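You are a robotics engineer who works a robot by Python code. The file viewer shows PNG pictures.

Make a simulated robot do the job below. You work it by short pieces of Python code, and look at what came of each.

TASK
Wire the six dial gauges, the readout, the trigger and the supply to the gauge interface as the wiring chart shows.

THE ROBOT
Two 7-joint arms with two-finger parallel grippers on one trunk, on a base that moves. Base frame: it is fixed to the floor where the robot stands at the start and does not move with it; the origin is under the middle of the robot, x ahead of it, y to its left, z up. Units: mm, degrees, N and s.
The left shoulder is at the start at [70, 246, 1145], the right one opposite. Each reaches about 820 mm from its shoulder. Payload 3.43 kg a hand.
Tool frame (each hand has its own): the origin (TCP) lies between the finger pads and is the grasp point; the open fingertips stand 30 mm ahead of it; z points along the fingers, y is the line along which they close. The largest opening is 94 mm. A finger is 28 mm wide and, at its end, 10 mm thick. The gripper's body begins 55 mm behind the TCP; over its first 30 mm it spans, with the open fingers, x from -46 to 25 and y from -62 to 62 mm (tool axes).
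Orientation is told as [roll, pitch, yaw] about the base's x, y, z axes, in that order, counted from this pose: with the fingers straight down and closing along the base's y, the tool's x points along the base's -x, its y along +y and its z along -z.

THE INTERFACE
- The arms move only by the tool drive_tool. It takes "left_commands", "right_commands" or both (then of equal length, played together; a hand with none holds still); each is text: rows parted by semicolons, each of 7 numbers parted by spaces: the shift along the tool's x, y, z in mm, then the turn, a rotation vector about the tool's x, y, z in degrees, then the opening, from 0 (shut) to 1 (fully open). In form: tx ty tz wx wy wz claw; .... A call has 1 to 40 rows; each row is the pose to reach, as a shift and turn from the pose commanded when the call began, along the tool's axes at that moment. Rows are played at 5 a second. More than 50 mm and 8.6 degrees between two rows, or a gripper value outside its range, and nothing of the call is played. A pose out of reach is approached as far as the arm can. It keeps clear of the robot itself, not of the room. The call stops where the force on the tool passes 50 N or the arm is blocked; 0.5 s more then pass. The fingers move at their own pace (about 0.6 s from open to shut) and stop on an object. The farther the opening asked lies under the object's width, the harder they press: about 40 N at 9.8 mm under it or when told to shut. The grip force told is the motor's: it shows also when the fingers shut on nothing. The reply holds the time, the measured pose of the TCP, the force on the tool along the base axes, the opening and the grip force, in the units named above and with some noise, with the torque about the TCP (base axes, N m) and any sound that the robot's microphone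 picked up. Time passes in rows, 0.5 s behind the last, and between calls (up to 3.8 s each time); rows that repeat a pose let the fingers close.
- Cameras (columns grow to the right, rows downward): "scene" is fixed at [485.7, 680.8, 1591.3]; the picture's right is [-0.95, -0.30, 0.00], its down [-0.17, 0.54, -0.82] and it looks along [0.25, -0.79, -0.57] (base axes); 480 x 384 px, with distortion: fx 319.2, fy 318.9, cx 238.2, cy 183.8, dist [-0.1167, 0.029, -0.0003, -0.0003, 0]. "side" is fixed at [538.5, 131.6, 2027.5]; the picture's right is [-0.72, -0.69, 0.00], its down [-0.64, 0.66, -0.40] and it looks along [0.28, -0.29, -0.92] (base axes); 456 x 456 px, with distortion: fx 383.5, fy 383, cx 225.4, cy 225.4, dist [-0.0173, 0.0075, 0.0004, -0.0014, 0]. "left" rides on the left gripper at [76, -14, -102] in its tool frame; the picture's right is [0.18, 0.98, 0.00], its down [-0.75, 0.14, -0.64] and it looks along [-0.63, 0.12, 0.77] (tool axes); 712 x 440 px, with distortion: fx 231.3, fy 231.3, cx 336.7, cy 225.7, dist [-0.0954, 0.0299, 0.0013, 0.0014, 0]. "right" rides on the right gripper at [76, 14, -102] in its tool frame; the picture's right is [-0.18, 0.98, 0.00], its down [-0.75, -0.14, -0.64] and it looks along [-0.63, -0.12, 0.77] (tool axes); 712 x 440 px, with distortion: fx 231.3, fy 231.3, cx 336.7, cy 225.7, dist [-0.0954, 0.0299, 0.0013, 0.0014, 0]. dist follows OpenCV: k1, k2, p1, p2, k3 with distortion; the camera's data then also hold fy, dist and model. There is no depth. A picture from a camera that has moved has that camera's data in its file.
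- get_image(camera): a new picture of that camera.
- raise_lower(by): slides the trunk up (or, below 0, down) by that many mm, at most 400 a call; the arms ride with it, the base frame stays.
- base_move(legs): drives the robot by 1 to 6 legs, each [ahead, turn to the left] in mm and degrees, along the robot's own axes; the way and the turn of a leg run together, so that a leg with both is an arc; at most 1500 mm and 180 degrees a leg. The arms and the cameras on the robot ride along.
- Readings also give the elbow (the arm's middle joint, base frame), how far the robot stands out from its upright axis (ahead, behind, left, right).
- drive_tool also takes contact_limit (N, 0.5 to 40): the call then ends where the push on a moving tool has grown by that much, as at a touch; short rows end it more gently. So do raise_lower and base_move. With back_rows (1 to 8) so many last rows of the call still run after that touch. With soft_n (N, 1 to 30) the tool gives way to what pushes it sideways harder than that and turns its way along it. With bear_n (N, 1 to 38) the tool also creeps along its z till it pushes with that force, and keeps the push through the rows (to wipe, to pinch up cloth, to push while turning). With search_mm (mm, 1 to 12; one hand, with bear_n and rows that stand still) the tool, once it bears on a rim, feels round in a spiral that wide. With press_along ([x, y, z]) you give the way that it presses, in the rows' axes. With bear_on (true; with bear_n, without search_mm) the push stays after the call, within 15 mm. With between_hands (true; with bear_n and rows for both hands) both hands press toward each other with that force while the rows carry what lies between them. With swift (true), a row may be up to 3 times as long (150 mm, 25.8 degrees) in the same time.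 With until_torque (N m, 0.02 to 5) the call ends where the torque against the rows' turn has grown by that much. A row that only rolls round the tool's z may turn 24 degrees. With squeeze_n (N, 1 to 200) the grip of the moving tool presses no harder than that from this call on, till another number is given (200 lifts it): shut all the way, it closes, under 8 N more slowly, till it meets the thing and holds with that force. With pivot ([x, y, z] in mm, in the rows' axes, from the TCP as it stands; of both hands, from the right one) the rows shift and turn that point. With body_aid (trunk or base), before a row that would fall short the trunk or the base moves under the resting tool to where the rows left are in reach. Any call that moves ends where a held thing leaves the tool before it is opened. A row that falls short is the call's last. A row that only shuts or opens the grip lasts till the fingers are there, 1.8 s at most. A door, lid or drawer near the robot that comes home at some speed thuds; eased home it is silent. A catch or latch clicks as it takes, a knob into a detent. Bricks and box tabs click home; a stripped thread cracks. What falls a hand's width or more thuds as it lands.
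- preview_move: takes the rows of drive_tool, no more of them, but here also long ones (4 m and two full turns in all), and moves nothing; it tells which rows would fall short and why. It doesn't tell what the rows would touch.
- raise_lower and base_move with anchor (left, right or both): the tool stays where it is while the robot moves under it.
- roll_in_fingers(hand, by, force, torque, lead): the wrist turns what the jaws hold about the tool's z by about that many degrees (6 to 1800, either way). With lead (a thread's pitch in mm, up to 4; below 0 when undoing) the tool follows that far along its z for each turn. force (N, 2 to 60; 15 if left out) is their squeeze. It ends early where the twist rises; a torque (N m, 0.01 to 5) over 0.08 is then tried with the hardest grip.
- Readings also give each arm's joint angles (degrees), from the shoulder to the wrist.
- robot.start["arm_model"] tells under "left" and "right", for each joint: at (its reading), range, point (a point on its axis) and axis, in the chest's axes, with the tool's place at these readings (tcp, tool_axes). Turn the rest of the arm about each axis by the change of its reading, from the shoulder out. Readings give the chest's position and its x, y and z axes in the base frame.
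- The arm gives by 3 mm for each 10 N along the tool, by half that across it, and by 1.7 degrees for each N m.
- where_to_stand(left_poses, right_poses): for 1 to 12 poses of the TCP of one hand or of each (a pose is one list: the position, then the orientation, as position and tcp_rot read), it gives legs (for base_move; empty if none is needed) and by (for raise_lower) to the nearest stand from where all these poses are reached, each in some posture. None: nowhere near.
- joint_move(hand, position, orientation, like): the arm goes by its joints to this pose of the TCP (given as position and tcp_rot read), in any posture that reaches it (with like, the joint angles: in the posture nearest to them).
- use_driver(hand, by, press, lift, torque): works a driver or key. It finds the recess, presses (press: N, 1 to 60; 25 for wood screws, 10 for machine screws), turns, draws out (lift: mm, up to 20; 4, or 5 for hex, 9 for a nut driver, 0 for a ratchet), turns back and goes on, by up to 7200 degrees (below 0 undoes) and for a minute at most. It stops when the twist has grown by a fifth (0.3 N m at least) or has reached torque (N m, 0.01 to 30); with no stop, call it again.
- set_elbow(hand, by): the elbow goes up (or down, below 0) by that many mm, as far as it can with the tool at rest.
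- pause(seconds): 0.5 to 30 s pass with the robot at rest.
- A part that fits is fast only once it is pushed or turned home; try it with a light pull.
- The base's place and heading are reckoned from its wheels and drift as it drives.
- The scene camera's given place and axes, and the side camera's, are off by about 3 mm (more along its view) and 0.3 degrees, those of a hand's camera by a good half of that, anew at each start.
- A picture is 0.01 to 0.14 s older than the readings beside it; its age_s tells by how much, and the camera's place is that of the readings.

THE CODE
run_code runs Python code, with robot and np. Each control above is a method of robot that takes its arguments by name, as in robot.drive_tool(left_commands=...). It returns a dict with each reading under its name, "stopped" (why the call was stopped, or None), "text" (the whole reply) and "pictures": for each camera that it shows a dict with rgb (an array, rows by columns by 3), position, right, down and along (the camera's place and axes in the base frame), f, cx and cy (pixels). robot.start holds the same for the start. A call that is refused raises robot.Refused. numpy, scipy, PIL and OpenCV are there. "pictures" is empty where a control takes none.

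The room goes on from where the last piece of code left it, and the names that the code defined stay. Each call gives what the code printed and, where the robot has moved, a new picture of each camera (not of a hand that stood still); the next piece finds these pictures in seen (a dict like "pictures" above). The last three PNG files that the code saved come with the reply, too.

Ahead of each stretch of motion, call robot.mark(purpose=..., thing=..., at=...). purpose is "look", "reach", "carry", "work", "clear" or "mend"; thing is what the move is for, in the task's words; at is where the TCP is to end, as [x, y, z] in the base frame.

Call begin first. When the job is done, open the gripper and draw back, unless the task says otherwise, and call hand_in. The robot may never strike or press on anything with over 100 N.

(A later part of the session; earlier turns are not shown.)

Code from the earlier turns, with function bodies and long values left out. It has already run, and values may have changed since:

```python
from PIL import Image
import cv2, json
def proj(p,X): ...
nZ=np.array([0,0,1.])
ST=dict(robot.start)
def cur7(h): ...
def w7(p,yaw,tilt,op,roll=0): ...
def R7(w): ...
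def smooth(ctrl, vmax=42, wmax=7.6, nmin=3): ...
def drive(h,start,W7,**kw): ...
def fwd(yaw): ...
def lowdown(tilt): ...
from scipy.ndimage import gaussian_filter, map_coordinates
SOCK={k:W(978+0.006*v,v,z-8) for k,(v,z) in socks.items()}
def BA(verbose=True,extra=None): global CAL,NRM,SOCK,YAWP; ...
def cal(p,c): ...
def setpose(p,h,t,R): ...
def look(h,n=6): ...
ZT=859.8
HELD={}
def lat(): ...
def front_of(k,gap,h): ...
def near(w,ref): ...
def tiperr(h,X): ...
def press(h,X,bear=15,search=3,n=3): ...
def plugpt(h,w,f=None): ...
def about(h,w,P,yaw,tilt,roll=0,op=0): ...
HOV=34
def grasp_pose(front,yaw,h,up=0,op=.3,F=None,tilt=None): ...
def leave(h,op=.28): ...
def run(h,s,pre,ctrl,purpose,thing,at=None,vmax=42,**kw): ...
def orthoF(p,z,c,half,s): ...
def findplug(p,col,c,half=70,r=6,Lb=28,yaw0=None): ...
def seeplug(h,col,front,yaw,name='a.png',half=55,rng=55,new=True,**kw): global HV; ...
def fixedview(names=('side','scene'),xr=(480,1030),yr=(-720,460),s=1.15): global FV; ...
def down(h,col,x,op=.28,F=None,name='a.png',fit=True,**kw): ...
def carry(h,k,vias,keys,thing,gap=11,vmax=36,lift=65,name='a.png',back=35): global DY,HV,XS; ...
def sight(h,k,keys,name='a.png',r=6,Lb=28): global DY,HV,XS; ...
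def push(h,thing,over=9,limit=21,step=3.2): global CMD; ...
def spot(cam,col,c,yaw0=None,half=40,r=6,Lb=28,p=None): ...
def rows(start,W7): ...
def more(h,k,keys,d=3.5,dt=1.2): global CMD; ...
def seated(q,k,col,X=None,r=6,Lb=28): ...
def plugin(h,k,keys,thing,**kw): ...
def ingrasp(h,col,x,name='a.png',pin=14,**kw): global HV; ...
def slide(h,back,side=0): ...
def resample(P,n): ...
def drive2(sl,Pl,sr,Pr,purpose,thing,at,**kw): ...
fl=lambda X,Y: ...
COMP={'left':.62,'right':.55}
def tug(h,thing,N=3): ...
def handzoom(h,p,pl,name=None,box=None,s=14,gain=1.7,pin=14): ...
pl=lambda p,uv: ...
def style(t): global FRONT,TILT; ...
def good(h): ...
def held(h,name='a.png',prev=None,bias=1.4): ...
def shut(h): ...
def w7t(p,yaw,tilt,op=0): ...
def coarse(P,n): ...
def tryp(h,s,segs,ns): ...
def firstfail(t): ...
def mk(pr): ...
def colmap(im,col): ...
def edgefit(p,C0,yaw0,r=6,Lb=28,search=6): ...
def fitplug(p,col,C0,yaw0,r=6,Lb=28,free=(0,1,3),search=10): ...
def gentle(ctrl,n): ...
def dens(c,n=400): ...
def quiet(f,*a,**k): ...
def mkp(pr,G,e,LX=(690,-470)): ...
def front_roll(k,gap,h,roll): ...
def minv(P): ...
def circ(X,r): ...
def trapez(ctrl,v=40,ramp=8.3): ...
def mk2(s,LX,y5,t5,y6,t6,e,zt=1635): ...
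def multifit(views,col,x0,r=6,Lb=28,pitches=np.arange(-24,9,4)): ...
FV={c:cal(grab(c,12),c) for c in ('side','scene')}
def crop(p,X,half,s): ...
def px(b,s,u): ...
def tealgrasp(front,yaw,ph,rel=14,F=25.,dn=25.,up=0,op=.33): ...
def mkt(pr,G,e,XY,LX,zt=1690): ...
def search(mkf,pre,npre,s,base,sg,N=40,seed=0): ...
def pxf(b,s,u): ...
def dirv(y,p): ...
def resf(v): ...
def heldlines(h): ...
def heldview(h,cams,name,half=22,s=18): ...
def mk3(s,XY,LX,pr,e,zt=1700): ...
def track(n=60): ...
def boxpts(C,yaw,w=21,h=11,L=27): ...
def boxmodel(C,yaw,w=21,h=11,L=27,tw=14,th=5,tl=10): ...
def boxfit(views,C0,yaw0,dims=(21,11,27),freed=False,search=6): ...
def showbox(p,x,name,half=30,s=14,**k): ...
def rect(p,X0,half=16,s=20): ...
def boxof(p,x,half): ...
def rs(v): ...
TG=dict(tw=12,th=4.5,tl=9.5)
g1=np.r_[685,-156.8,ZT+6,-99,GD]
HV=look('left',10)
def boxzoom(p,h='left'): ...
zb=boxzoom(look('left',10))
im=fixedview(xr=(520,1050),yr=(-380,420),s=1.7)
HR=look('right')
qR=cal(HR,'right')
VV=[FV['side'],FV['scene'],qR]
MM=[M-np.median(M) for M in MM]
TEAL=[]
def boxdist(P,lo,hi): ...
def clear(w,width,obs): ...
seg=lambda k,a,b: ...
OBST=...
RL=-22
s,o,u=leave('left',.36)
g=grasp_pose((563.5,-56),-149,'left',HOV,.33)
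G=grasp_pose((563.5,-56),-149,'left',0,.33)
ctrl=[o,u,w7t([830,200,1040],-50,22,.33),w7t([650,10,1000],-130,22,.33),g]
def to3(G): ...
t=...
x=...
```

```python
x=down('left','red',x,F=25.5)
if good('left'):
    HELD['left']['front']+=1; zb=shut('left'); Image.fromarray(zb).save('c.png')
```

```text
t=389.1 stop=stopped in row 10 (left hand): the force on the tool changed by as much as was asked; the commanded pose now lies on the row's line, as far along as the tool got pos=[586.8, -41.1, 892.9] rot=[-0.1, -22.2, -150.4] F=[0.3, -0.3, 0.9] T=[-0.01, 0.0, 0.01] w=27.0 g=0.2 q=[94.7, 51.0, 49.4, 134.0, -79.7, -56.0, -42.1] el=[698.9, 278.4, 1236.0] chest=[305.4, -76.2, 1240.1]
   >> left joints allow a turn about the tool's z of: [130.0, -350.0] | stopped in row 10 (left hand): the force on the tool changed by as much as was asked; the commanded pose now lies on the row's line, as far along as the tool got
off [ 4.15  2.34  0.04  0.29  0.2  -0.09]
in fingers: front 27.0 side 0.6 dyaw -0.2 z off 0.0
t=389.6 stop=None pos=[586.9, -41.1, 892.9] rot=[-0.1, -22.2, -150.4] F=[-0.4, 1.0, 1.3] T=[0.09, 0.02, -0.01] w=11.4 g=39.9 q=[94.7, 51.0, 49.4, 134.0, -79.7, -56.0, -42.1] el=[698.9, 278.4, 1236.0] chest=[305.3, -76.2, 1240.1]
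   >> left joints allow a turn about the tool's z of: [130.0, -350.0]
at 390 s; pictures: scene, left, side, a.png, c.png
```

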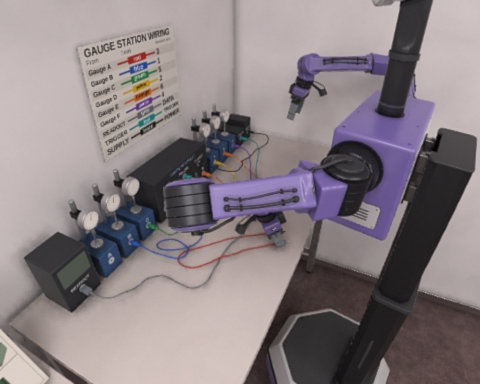

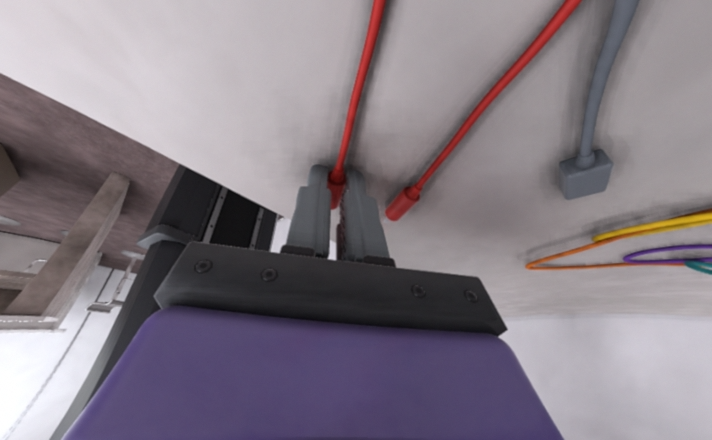

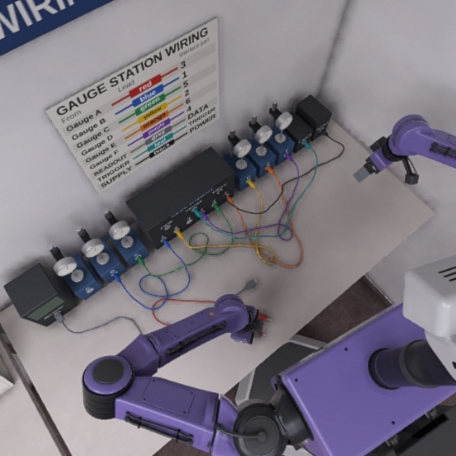

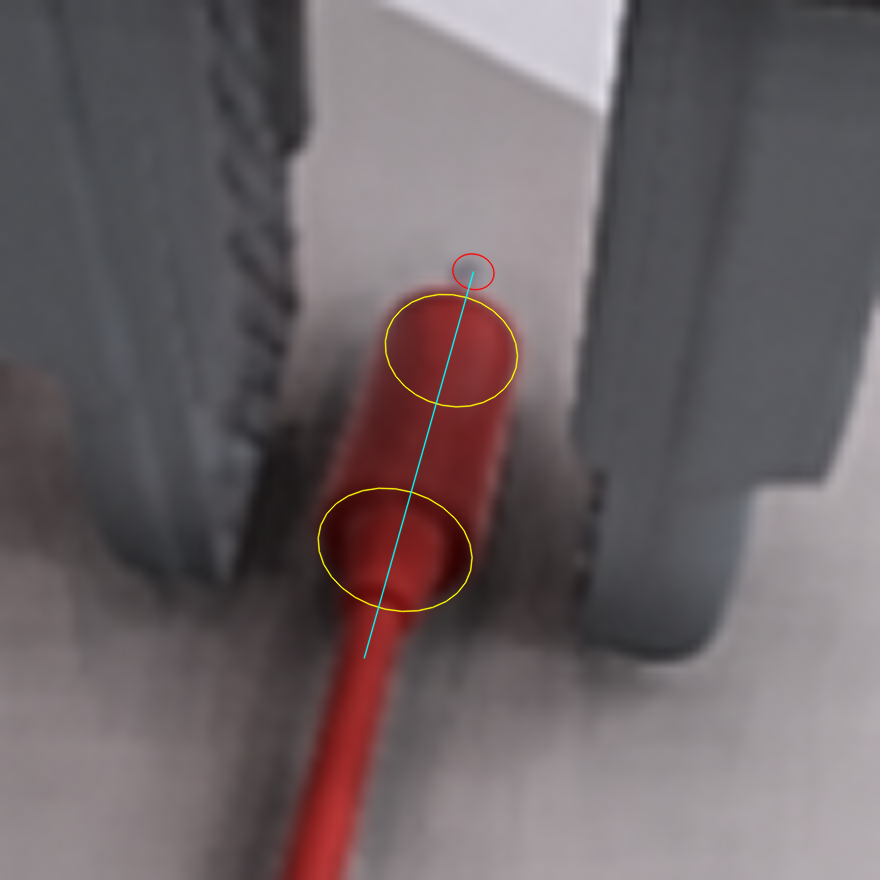

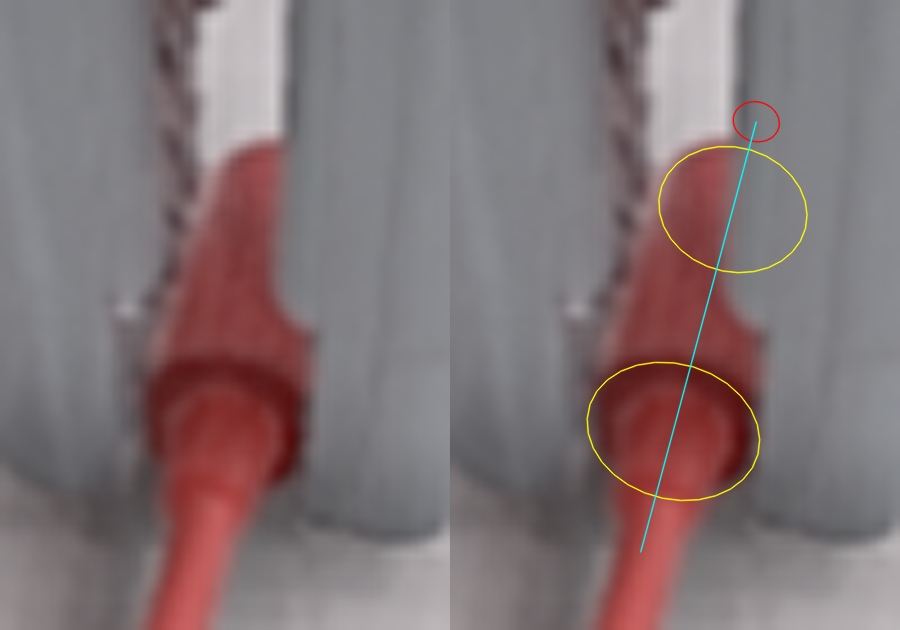

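```python
HELD['left']['roll']=RL; s=cur7('left'); s[6]=0
r=run('left',s,[],to3(s),'carry','red lead plug to port 3',at=front_roll('3',-14,'left',RL)[:3],vmax=34)
if r and not r['stopped']:
    sight('left','3',['1','2','3','4','5','6','DATA','C','TRIG']); held('left','c.png',prev=zb,bias=.4); print(ST['left_contact_force'])
    Image.fromarray(HV['rgb']).rotate(180).resize((1424,880),Image.BICUBIC).save('a.png')
```

```text
preview 25 rows: every row is in reach
t=395.1 stop=None pos=[910.4, -130.8, 934.3] rot=[-23.7, -21.2, 0.7] F=[0.5, -0.7, 0.1] T=[-0.01, 0.0, 0.02] w=11.3 g=40.1 q=[101.3, 35.4, 51.7, 94.8, -95.3, -35.1, 92.9] el=[727.7, 206.9, 1268.1] chest=[305.3, -76.3, 1239.8]
   >> left joints allow a turn about the tool's z of: [260.0, -80.0]
landed off by [-1.1   0.85  4.29 -0.34  0.76 -0.01]
locate 3 from ['4', '5', '6', 'C'] du dv dz dyaw [ 1.46 -0.06  0.02  0.01] sd [0.19 0.21 0.16 0.08] res px [ 0.14  0.03 -0.1  -0.06 -0.03  0.04  0.   -0.02]
tip in/left/up [-13.38   0.7    4.79]
[0.5, -0.7, 0.1]
at 395 s; pictures: scene, left, side, b.png, c.png, a.png
```

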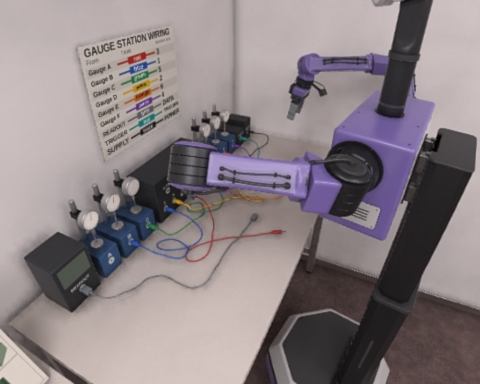

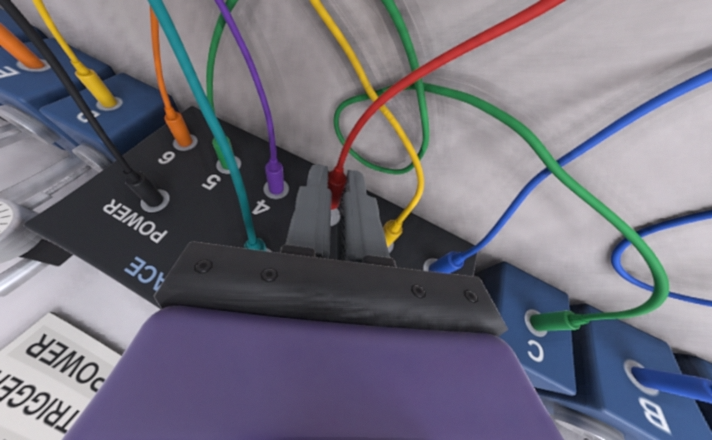

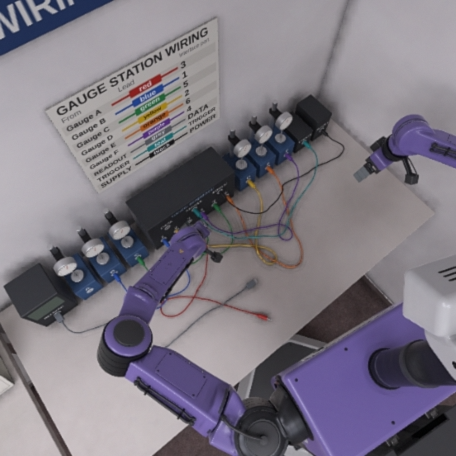

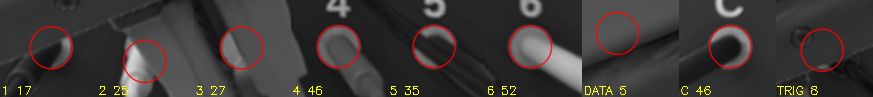

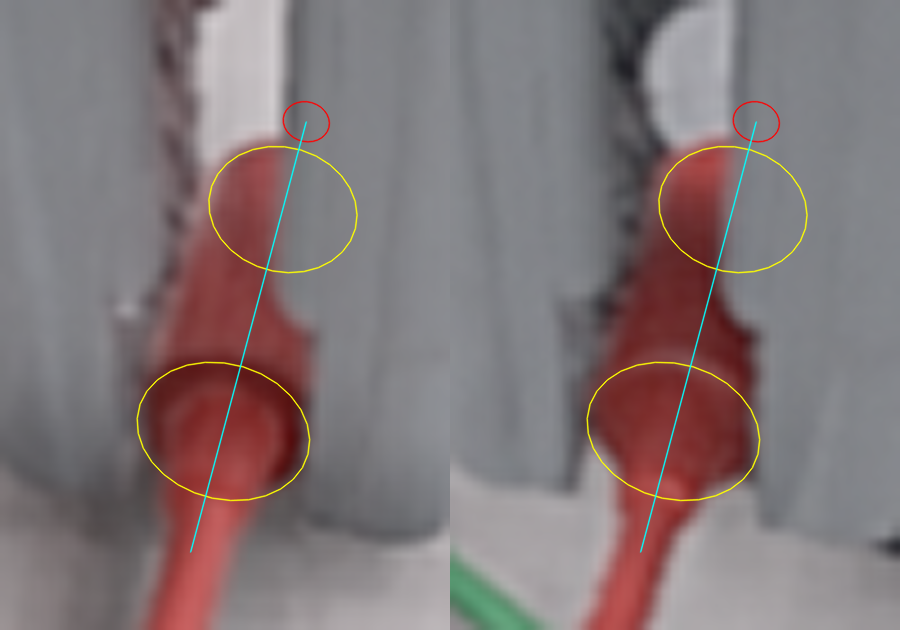

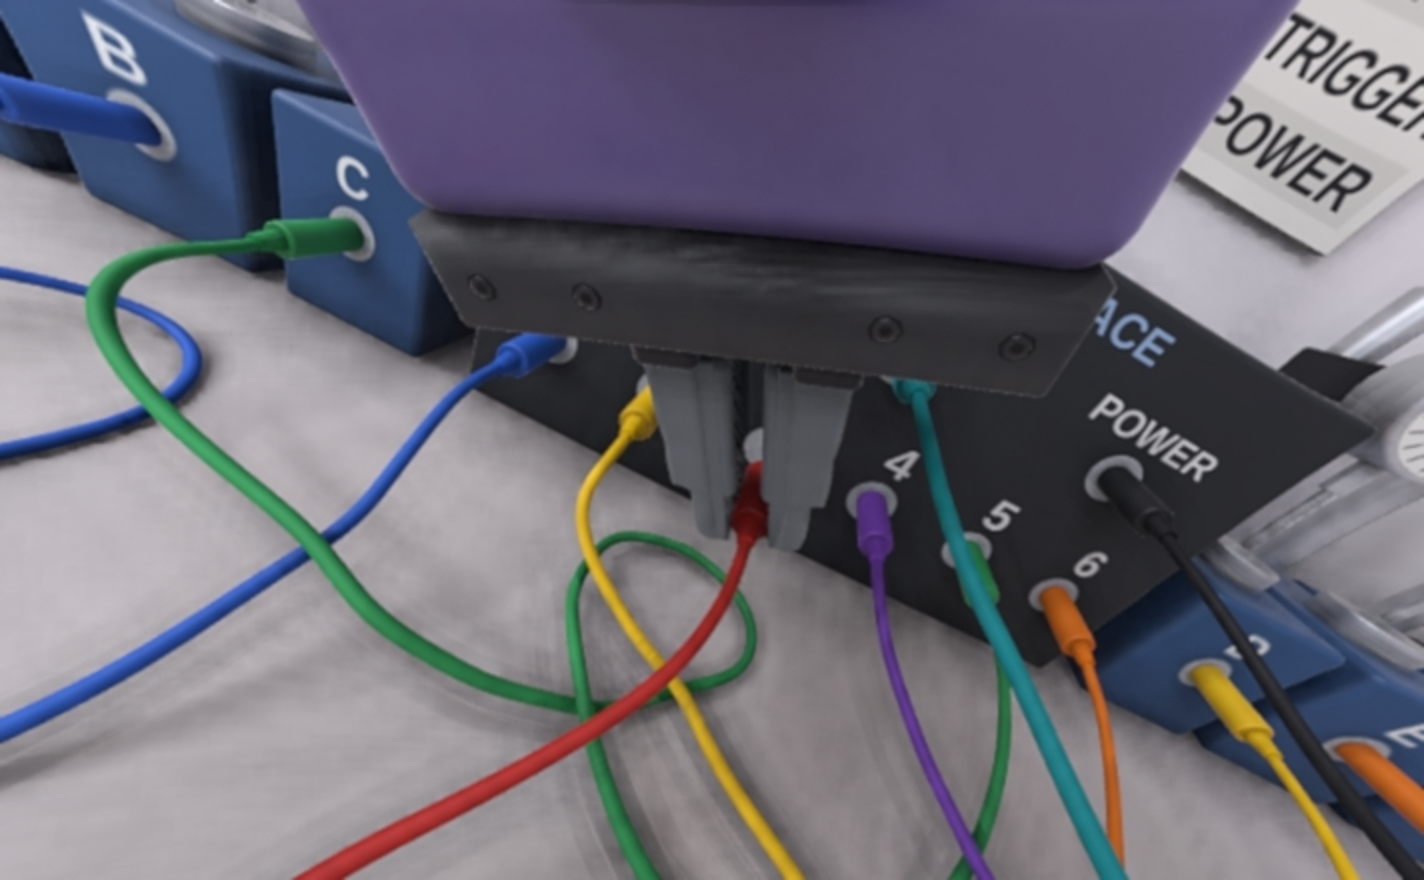

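```python
HELD['left']['front']+=.3; COMP['left']=.58
f=plugin('left','3',['4','5','6','C','PWR'],'red lead plug in port 3',over=8)
```

```text
t=398.1 stop=None pos=[937.3, -136.5, 928.6] rot=[-23.1, -20.1, 0.4] F=[-16.0, 2.9, 0.7] T=[0.06, 0.35, -0.21] w=11.3 g=40.1 q=[98.3, 31.9, 53.5, 85.1, -83.6, -35.2, 80.7] el=[733.8, 188.3, 1261.8] chest=[302.8, -75.9, 1239.1]
   >> left joints allow a turn about the tool's z of: [250.0, -210.0] | heard: snap
tip in/left/up [13.83 -1.11 -1.85] mean F [-15.2, 2.84, -0.2]
locate 3 from ['4', '5', '6', 'C', 'PWR'] du dv dz dyaw [ 0.51 -0.73 -0.84 -0.02] sd [0.12 0.19 0.12 0.07] res px [ 0.15 -0.05 -0.04 -0.1  -0.04  0.06 -0.   -0.08 -0.05  0.17]
tip in/left/up [14.78 -0.44 -0.99]
t=398.9 stop=None pos=[937.1, -136.2, 928.4] rot=[-23.5, -20.4, 0.8] F=[2.8, -3.1, -0.7] T=[-0.09, -0.06, -0.08] w=11.3 g=40.2 q=[99.1, 32.5, 52.7, 86.7, -85.8, -34.1, 82.5] el=[730.7, 190.7, 1259.3] chest=[307.3, -75.9, 1238.1]
   >> left joints allow a turn about the tool's z of: [250.0, -90.0]
PULL N 1.4 [ 1.04 -2.77  0.07] depth 14.78 -> [14.74 -0.12 -0.87]
at 399 s; pictures: scene, left, side, b.png, a.png
```

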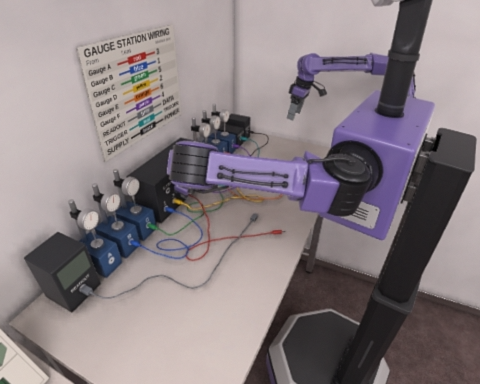

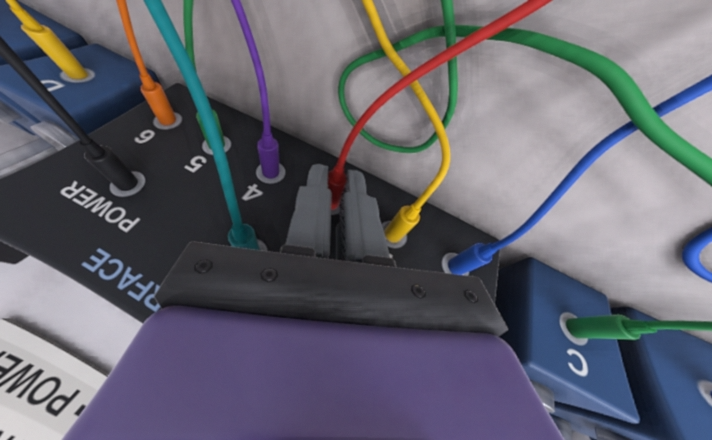

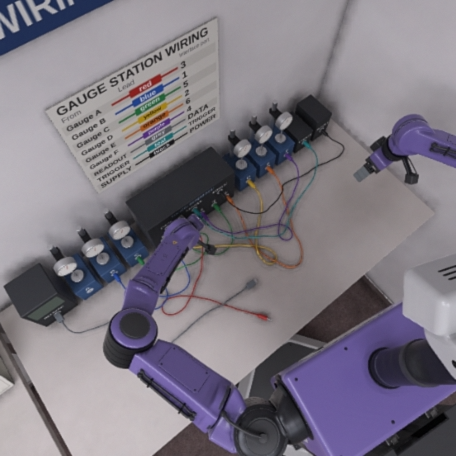

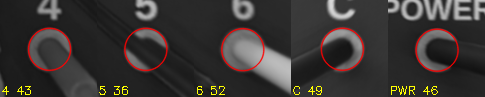

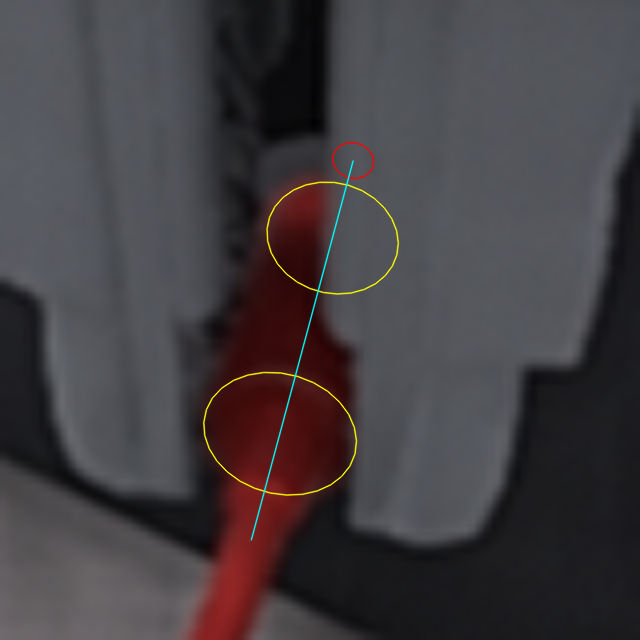

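```python
style(12); s=cur7('left'); s[6]=0; o=s.copy(); o[6]=.24; u=o.copy(); u[:3]+=-NRM*30-R7(s)[:,2]*60+lat()*3
g=grasp_pose(g1[:2],g1[3],'left',HOV,.36); G=grasp_pose(g1[:2],g1[3],'left',0,.36)
ctrl=[o,u,w7([790,-85,1030],-40,18,.3,-10),w7t([700,-120,985],-90,12,.36),g]
P=smooth(ctrl); print([min(clear(w,23,OBST).values()) for w in P[:8]])
HELD['left']=dict(front=23,pin=10,down=lowdown(12)-6,tilt=12,r=6,Lb=28); eD=front_of('DATA',11,'left')
CD=smooth([G,w7t(G[:3]+[0,0,90],G[3],12),w7t([780,-90,1040],-50,12),w7t(eD[:3]-NRM*35+[0,0,8],YAWP,12),eD])
t=tryp('left',s,[P,[g,G],CD],[17,1,20])
if firstfail(t)==99:
    r=run('left',s,[o],ctrl,'reach','grey lead, loose plug',at=G[:3],vmax=36)
    HV=look('left',10); q=cal(HV,'left'); showbox(q,g1,'a.png',42,11,**TG)
    fixedview(('scene',),xr=(520,1050),yr=(-300,460),s=1.6).save('c.png')
```

```text
[11.2, 11.7, 22.6, 41.3, 60.0, 75.5, 87.4, 96.3]
[16, 17, 32] every row is in reach
preview 18 rows: every row is in reach
t=403.7 stop=None pos=[686.7, -134.2, 926.7] rot=[-0.3, -11.9, -98.9] F=[0.2, -0.1, 0.6] T=[0.02, 0.01, -0.04] w=33.9 g=0.1 q=[103.9, 32.3, 54.1, 120.3, -79.8, -55.8, 19.0] el=[727.4, 189.6, 1280.3] chest=[305.2, -75.2, 1238.4]
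   >> left joints allow a turn about the tool's z of: [190.0, -260.0]
landed off by [-1.82  0.38  0.64  0.04 -0.1  -0.29]
at 404 s; pictures: scene, left, side, a.png, c.png
```

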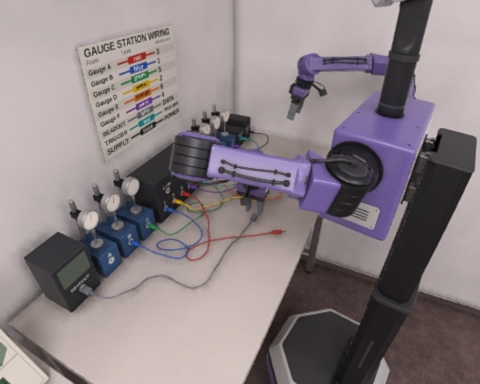

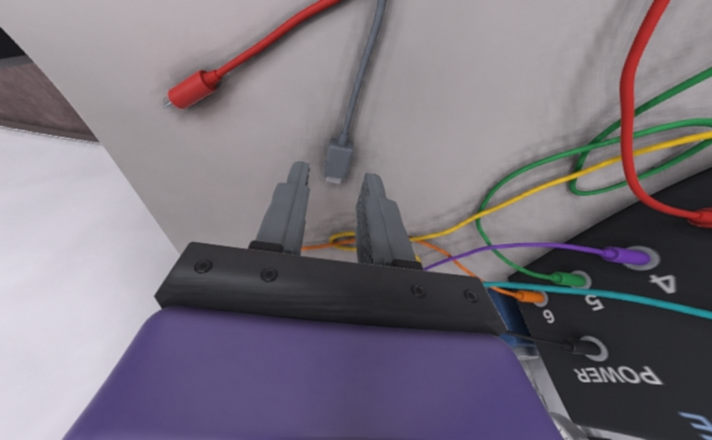

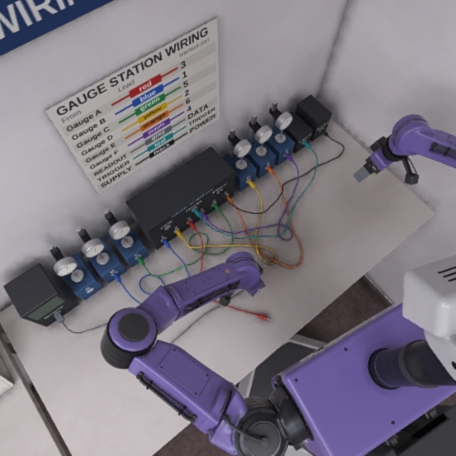

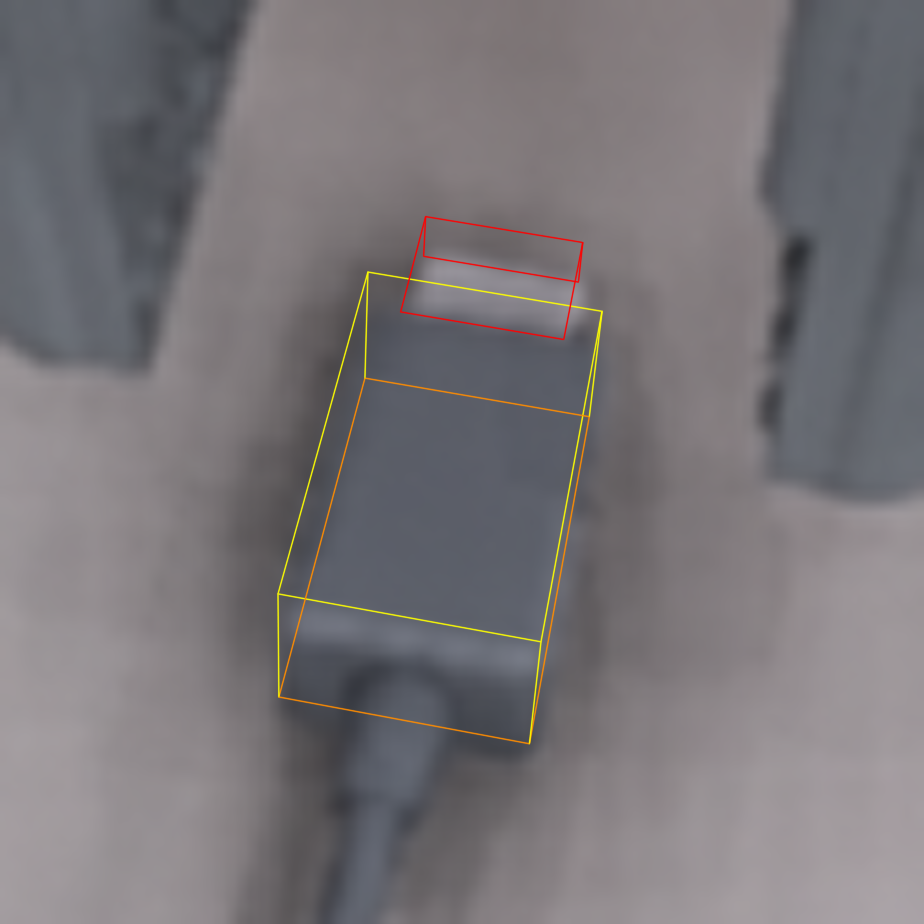

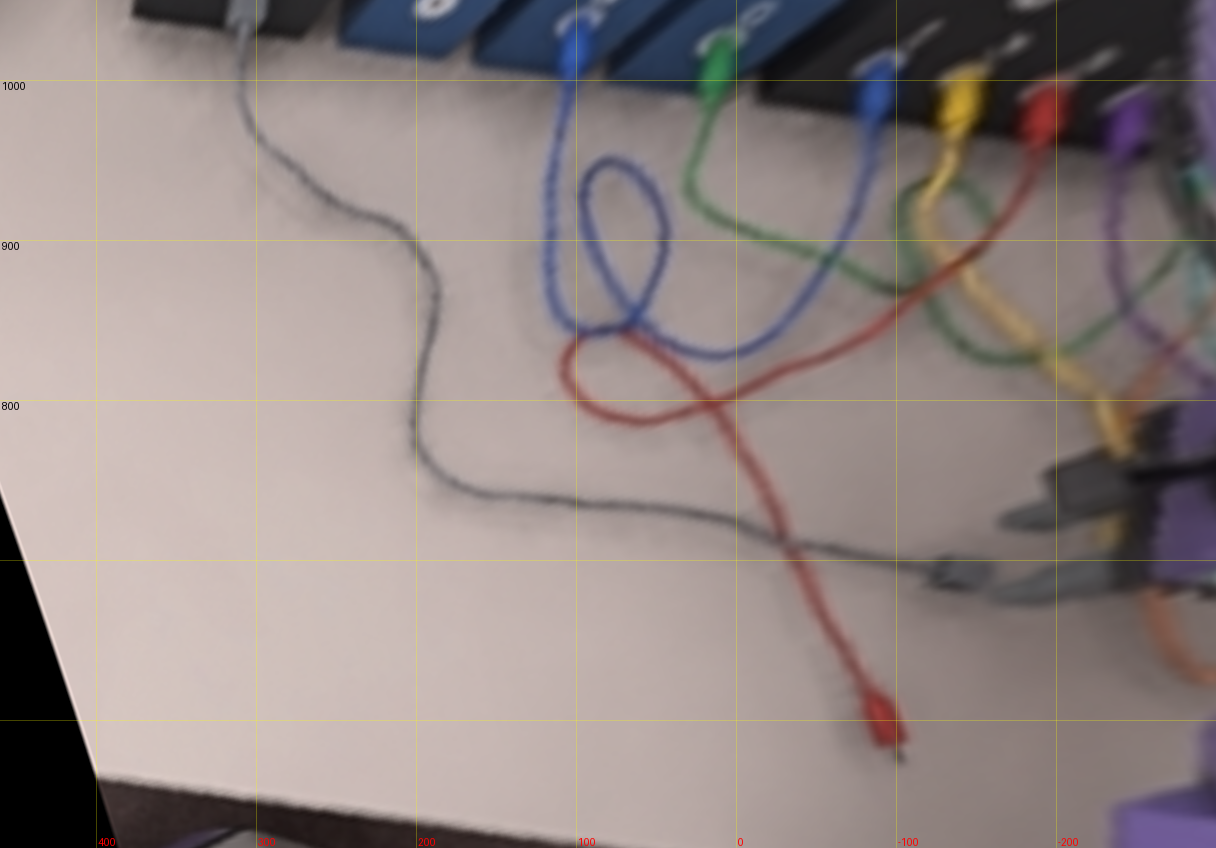

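```python
g1[:3]+=-fwd(g1[3])*2.1-np.cross(nZ,fwd(g1[3]))*.4
down('left','grey',g1,op=.35,fit=False)
HV=look('left',10); t,R=HV['tcp']; m=cur7('left'); t2=np.r_[t[:2],ZT+lowdown(m[4])]; q=cal(setpose(HV,'left',t2,R),'left'); showbox(q,g1,'a.png',42,11,**TG)
d=g1[:3]-t2; print(d@fwd(m[3]),d@np.cross(nZ,fwd(m[3])),m[2]-t2[2])
```

```text
t=406.6 stop=stopped in row 10 (left hand): the force on the tool changed by as much as was asked; the commanded pose now lies on the row's line, as far along as the tool got pos=[688.7, -131.0, 892.1] rot=[0.3, -12.1, -99.0] F=[0.5, 0.6, -0.7] T=[-0.01, 0.05, -0.02] w=33.3 g=0.1 q=[99.4, 31.3, 52.2, 117.8, -86.4, -52.7, 19.7] el=[730.5, 187.4, 1262.4] chest=[305.2, -75.1, 1238.0]
   >> left joints allow a turn about the tool's z of: [190.0, -150.0] | stopped in row 10 (left hand): the force on the tool changed by as much as was asked; the commanded pose now lies on the row's line, as far along as the tool got
off [0.25 1.44 0.04 0.06 0.1  0.29]
23.791828371417918 0.15992397324464497 0.03182222453870054
at 407 s; pictures: scene, left, side, a.png
```

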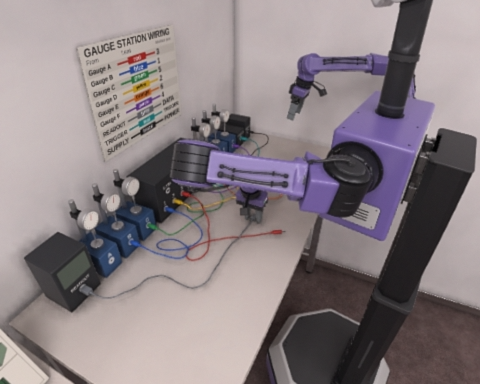

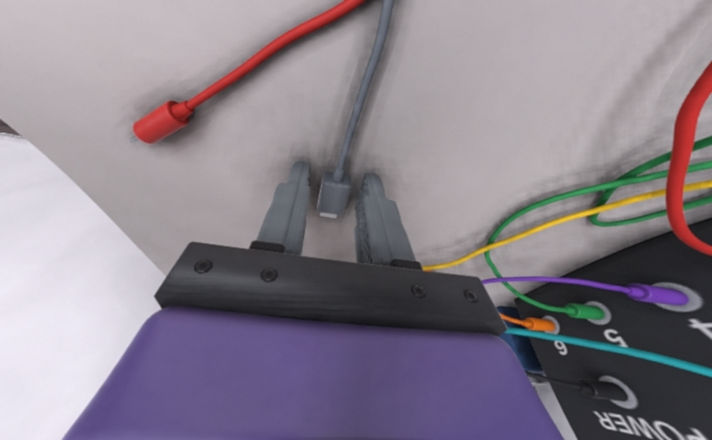

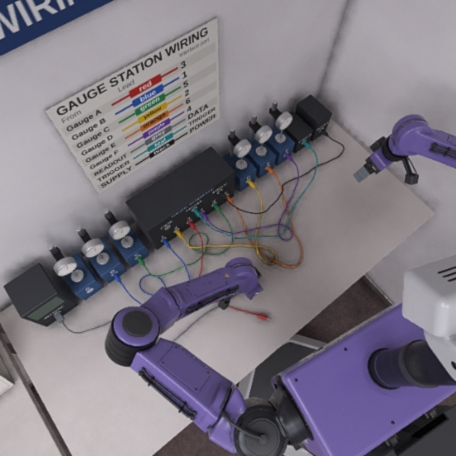

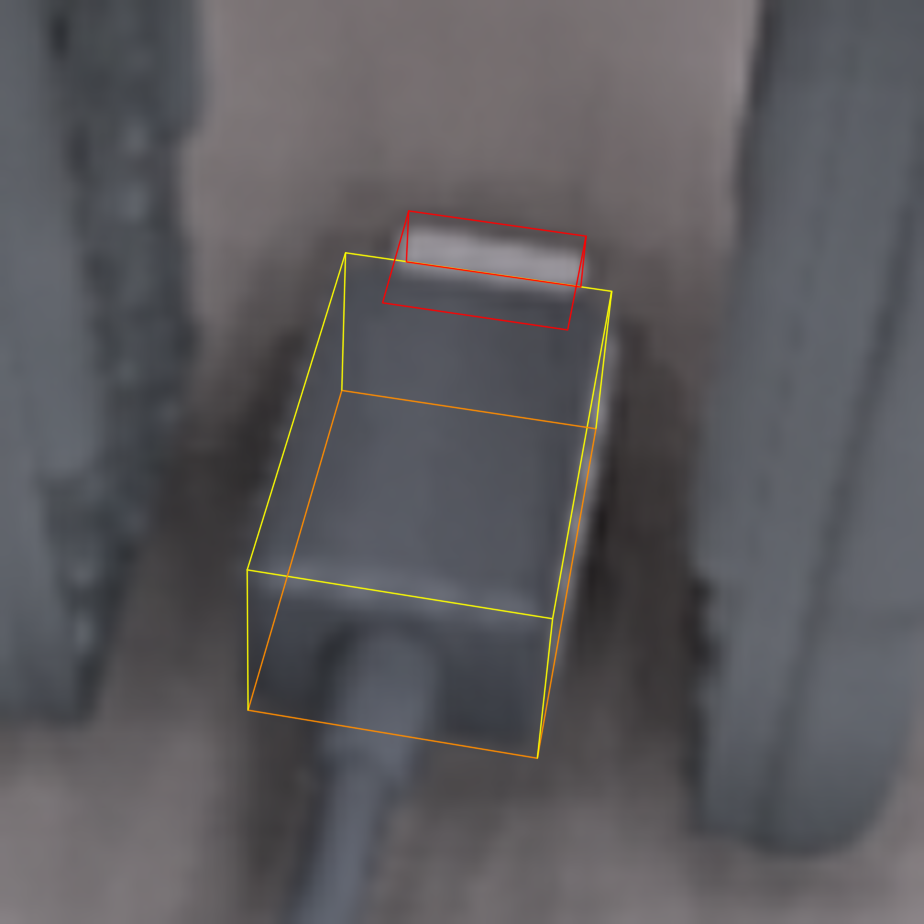

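```python
HELD['left']=dict(front=24.0,pin=10,down=lowdown(m[4])-6+.2,tilt=m[4],r=6,Lb=28)
s=cur7('left'); c=s.copy(); c[6]=0; drive('left',s,[c]); zb=boxzoom(look('left',10))
if ST['left_gripper_width']>13:
    r=carry('left','DATA',[([775,-95,1035],-52)],['DATA','1','2','3','4','TRIG','C','B','5'],'grey lead plug to the DATA port',lift=90,vmax=34)
    Image.fromarray(np.hstack([zb,boxzoom(HV)])).save('a.png'); print(ST['left_contact_force'])
```

```text
t=407.1 stop=None pos=[688.8, -131.1, 892.1] rot=[0.3, -12.1, -99.0] F=[-0.1, -0.3, 0.2] T=[-0.02, 0.01, 0.0] w=16.6 g=40.1 q=[99.4, 31.2, 52.2, 117.8, -86.4, -52.7, 19.7] el=[730.5, 187.4, 1262.4] chest=[305.2, -75.2, 1238.1]
   >> left joints allow a turn about the tool's z of: [190.0, -150.0]
preview 17 rows: every row is in reach
t=411.1 stop=None pos=[928.5, -69.1, 988.1] rot=[-0.1, -12.1, -8.0] F=[1.2, 0.4, -0.2] T=[-0.01, 0.0, -0.05] w=16.9 g=40.3 q=[114.1, 29.5, 45.0, 88.0, -59.4, -62.9, 75.9] el=[718.5, 182.7, 1327.0] chest=[304.3, -75.9, 1239.4]
   >> left joints allow a turn about the tool's z of: [250.0, -160.0]
landed off by [-0.36 -0.52 -3.29 -0.05 -0.   -0.1 ]
locate DATA from ['DATA', '3', '4', 'TRIG', 'C', 'B', '5'] du dv dz dyaw [ 1.51  0.12 -0.31  0.  ] sd [0.17 0.15 0.18 0.06] res px [-0.55  0.15  0.11  0.05  0.12 -0.03  0.07 -0.01  0.1  -0.05  0.02 -0.03 -0.08 -0.11]
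tip in/left/up [-12.8   -0.75  -2.98]
[1.2, 0.4, -0.2]
at 411 s; pictures: scene, left, side, b.png, a.png
```

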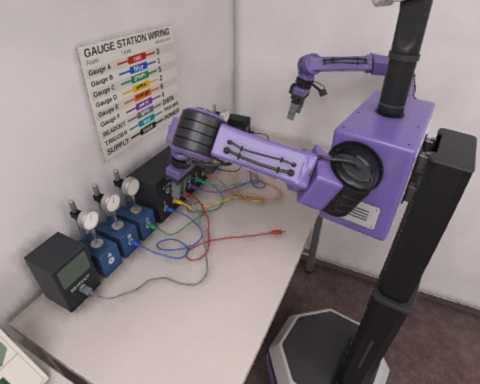

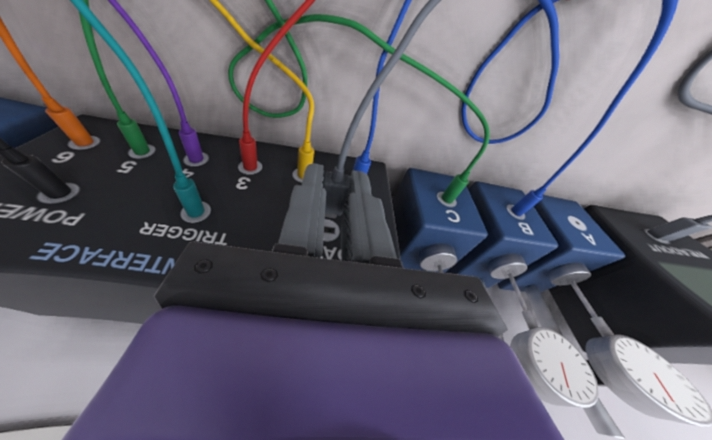

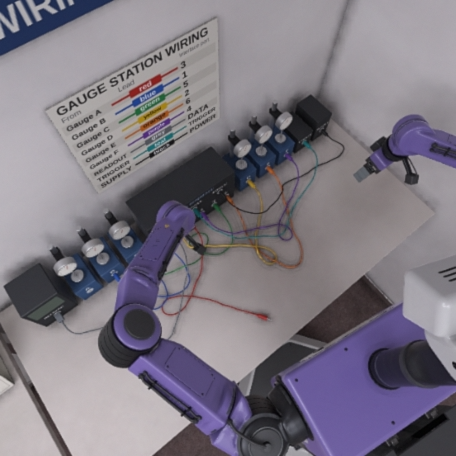

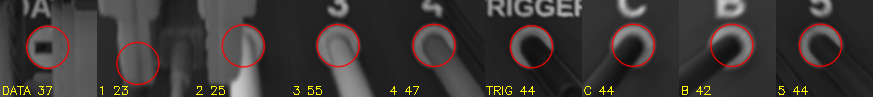

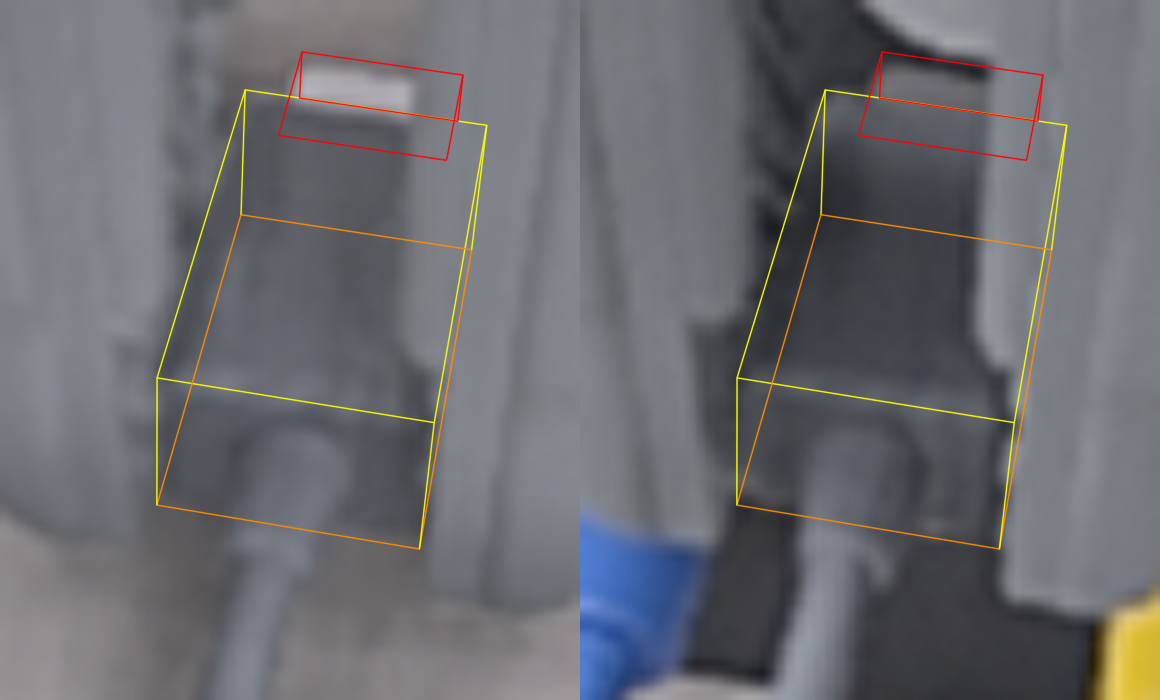

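```python
COMP['left']=.57
f=plugin('left','DATA',['1','2','3','4','TRIG','C','B','5'],'grey lead plug in the DATA port',over=8)
Image.fromarray(np.hstack([zb,boxzoom(HV)])).save('a.png')
fixedview(xr=(520,1050),yr=(-300,420),s=1.6).save('c.png')
```

```text
t=413.6 stop=None pos=[951.5, -71.6, 992.0] rot=[0.0, -11.1, -8.3] F=[-19.8, 2.4, -3.9] T=[0.1, 0.51, 0.04] w=16.6 g=40.1 q=[111.2, 27.0, 46.5, 79.5, -54.3, -65.5, 70.1] el=[725.2, 167.7, 1317.7] chest=[301.8, -76.5, 1238.8]
   >> left joints allow a turn about the tool's z of: [250.0, -160.0] | heard: snap
tip in/left/up [ 9.86 -0.15  0.33] mean F [-18.02, 2.65, -4.19]
locate DATA from ['1', '2', '3', '4', 'TRIG', 'C', 'B', '5'] du dv dz dyaw [ 1.65 -0.16 -0.18 -0.02] sd [0.13 0.11 0.17 0.05] res px [-0.07  0.    0.12  0.13  0.08  0.04  0.06 -0.05 -0.07  0.02  0.04 -0.04 -0.05 -0.13 -0.09 -0.02]
tip in/left/up [9.72 0.12 0.21]
t=414.5 stop=None pos=[951.1, -71.4, 991.5] rot=[-0.2, -12.2, -8.3] F=[2.3, -2.7, -3.4] T=[-0.06, 0.01, -0.03] w=16.6 g=39.5 q=[111.9, 28.4, 46.8, 82.2, -57.2, -64.6, 72.1] el=[722.8, 174.8, 1318.0] chest=[307.0, -77.3, 1238.1]
   >> left joints allow a turn about the tool's z of: [250.0, -160.0]
PULL N 1.2 [ 0.9  -2.12 -3.26] depth 9.72 -> [9.81 0.14 0.36]
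at 415 s; pictures: scene, left, side, b.png, a.png, c.png
```

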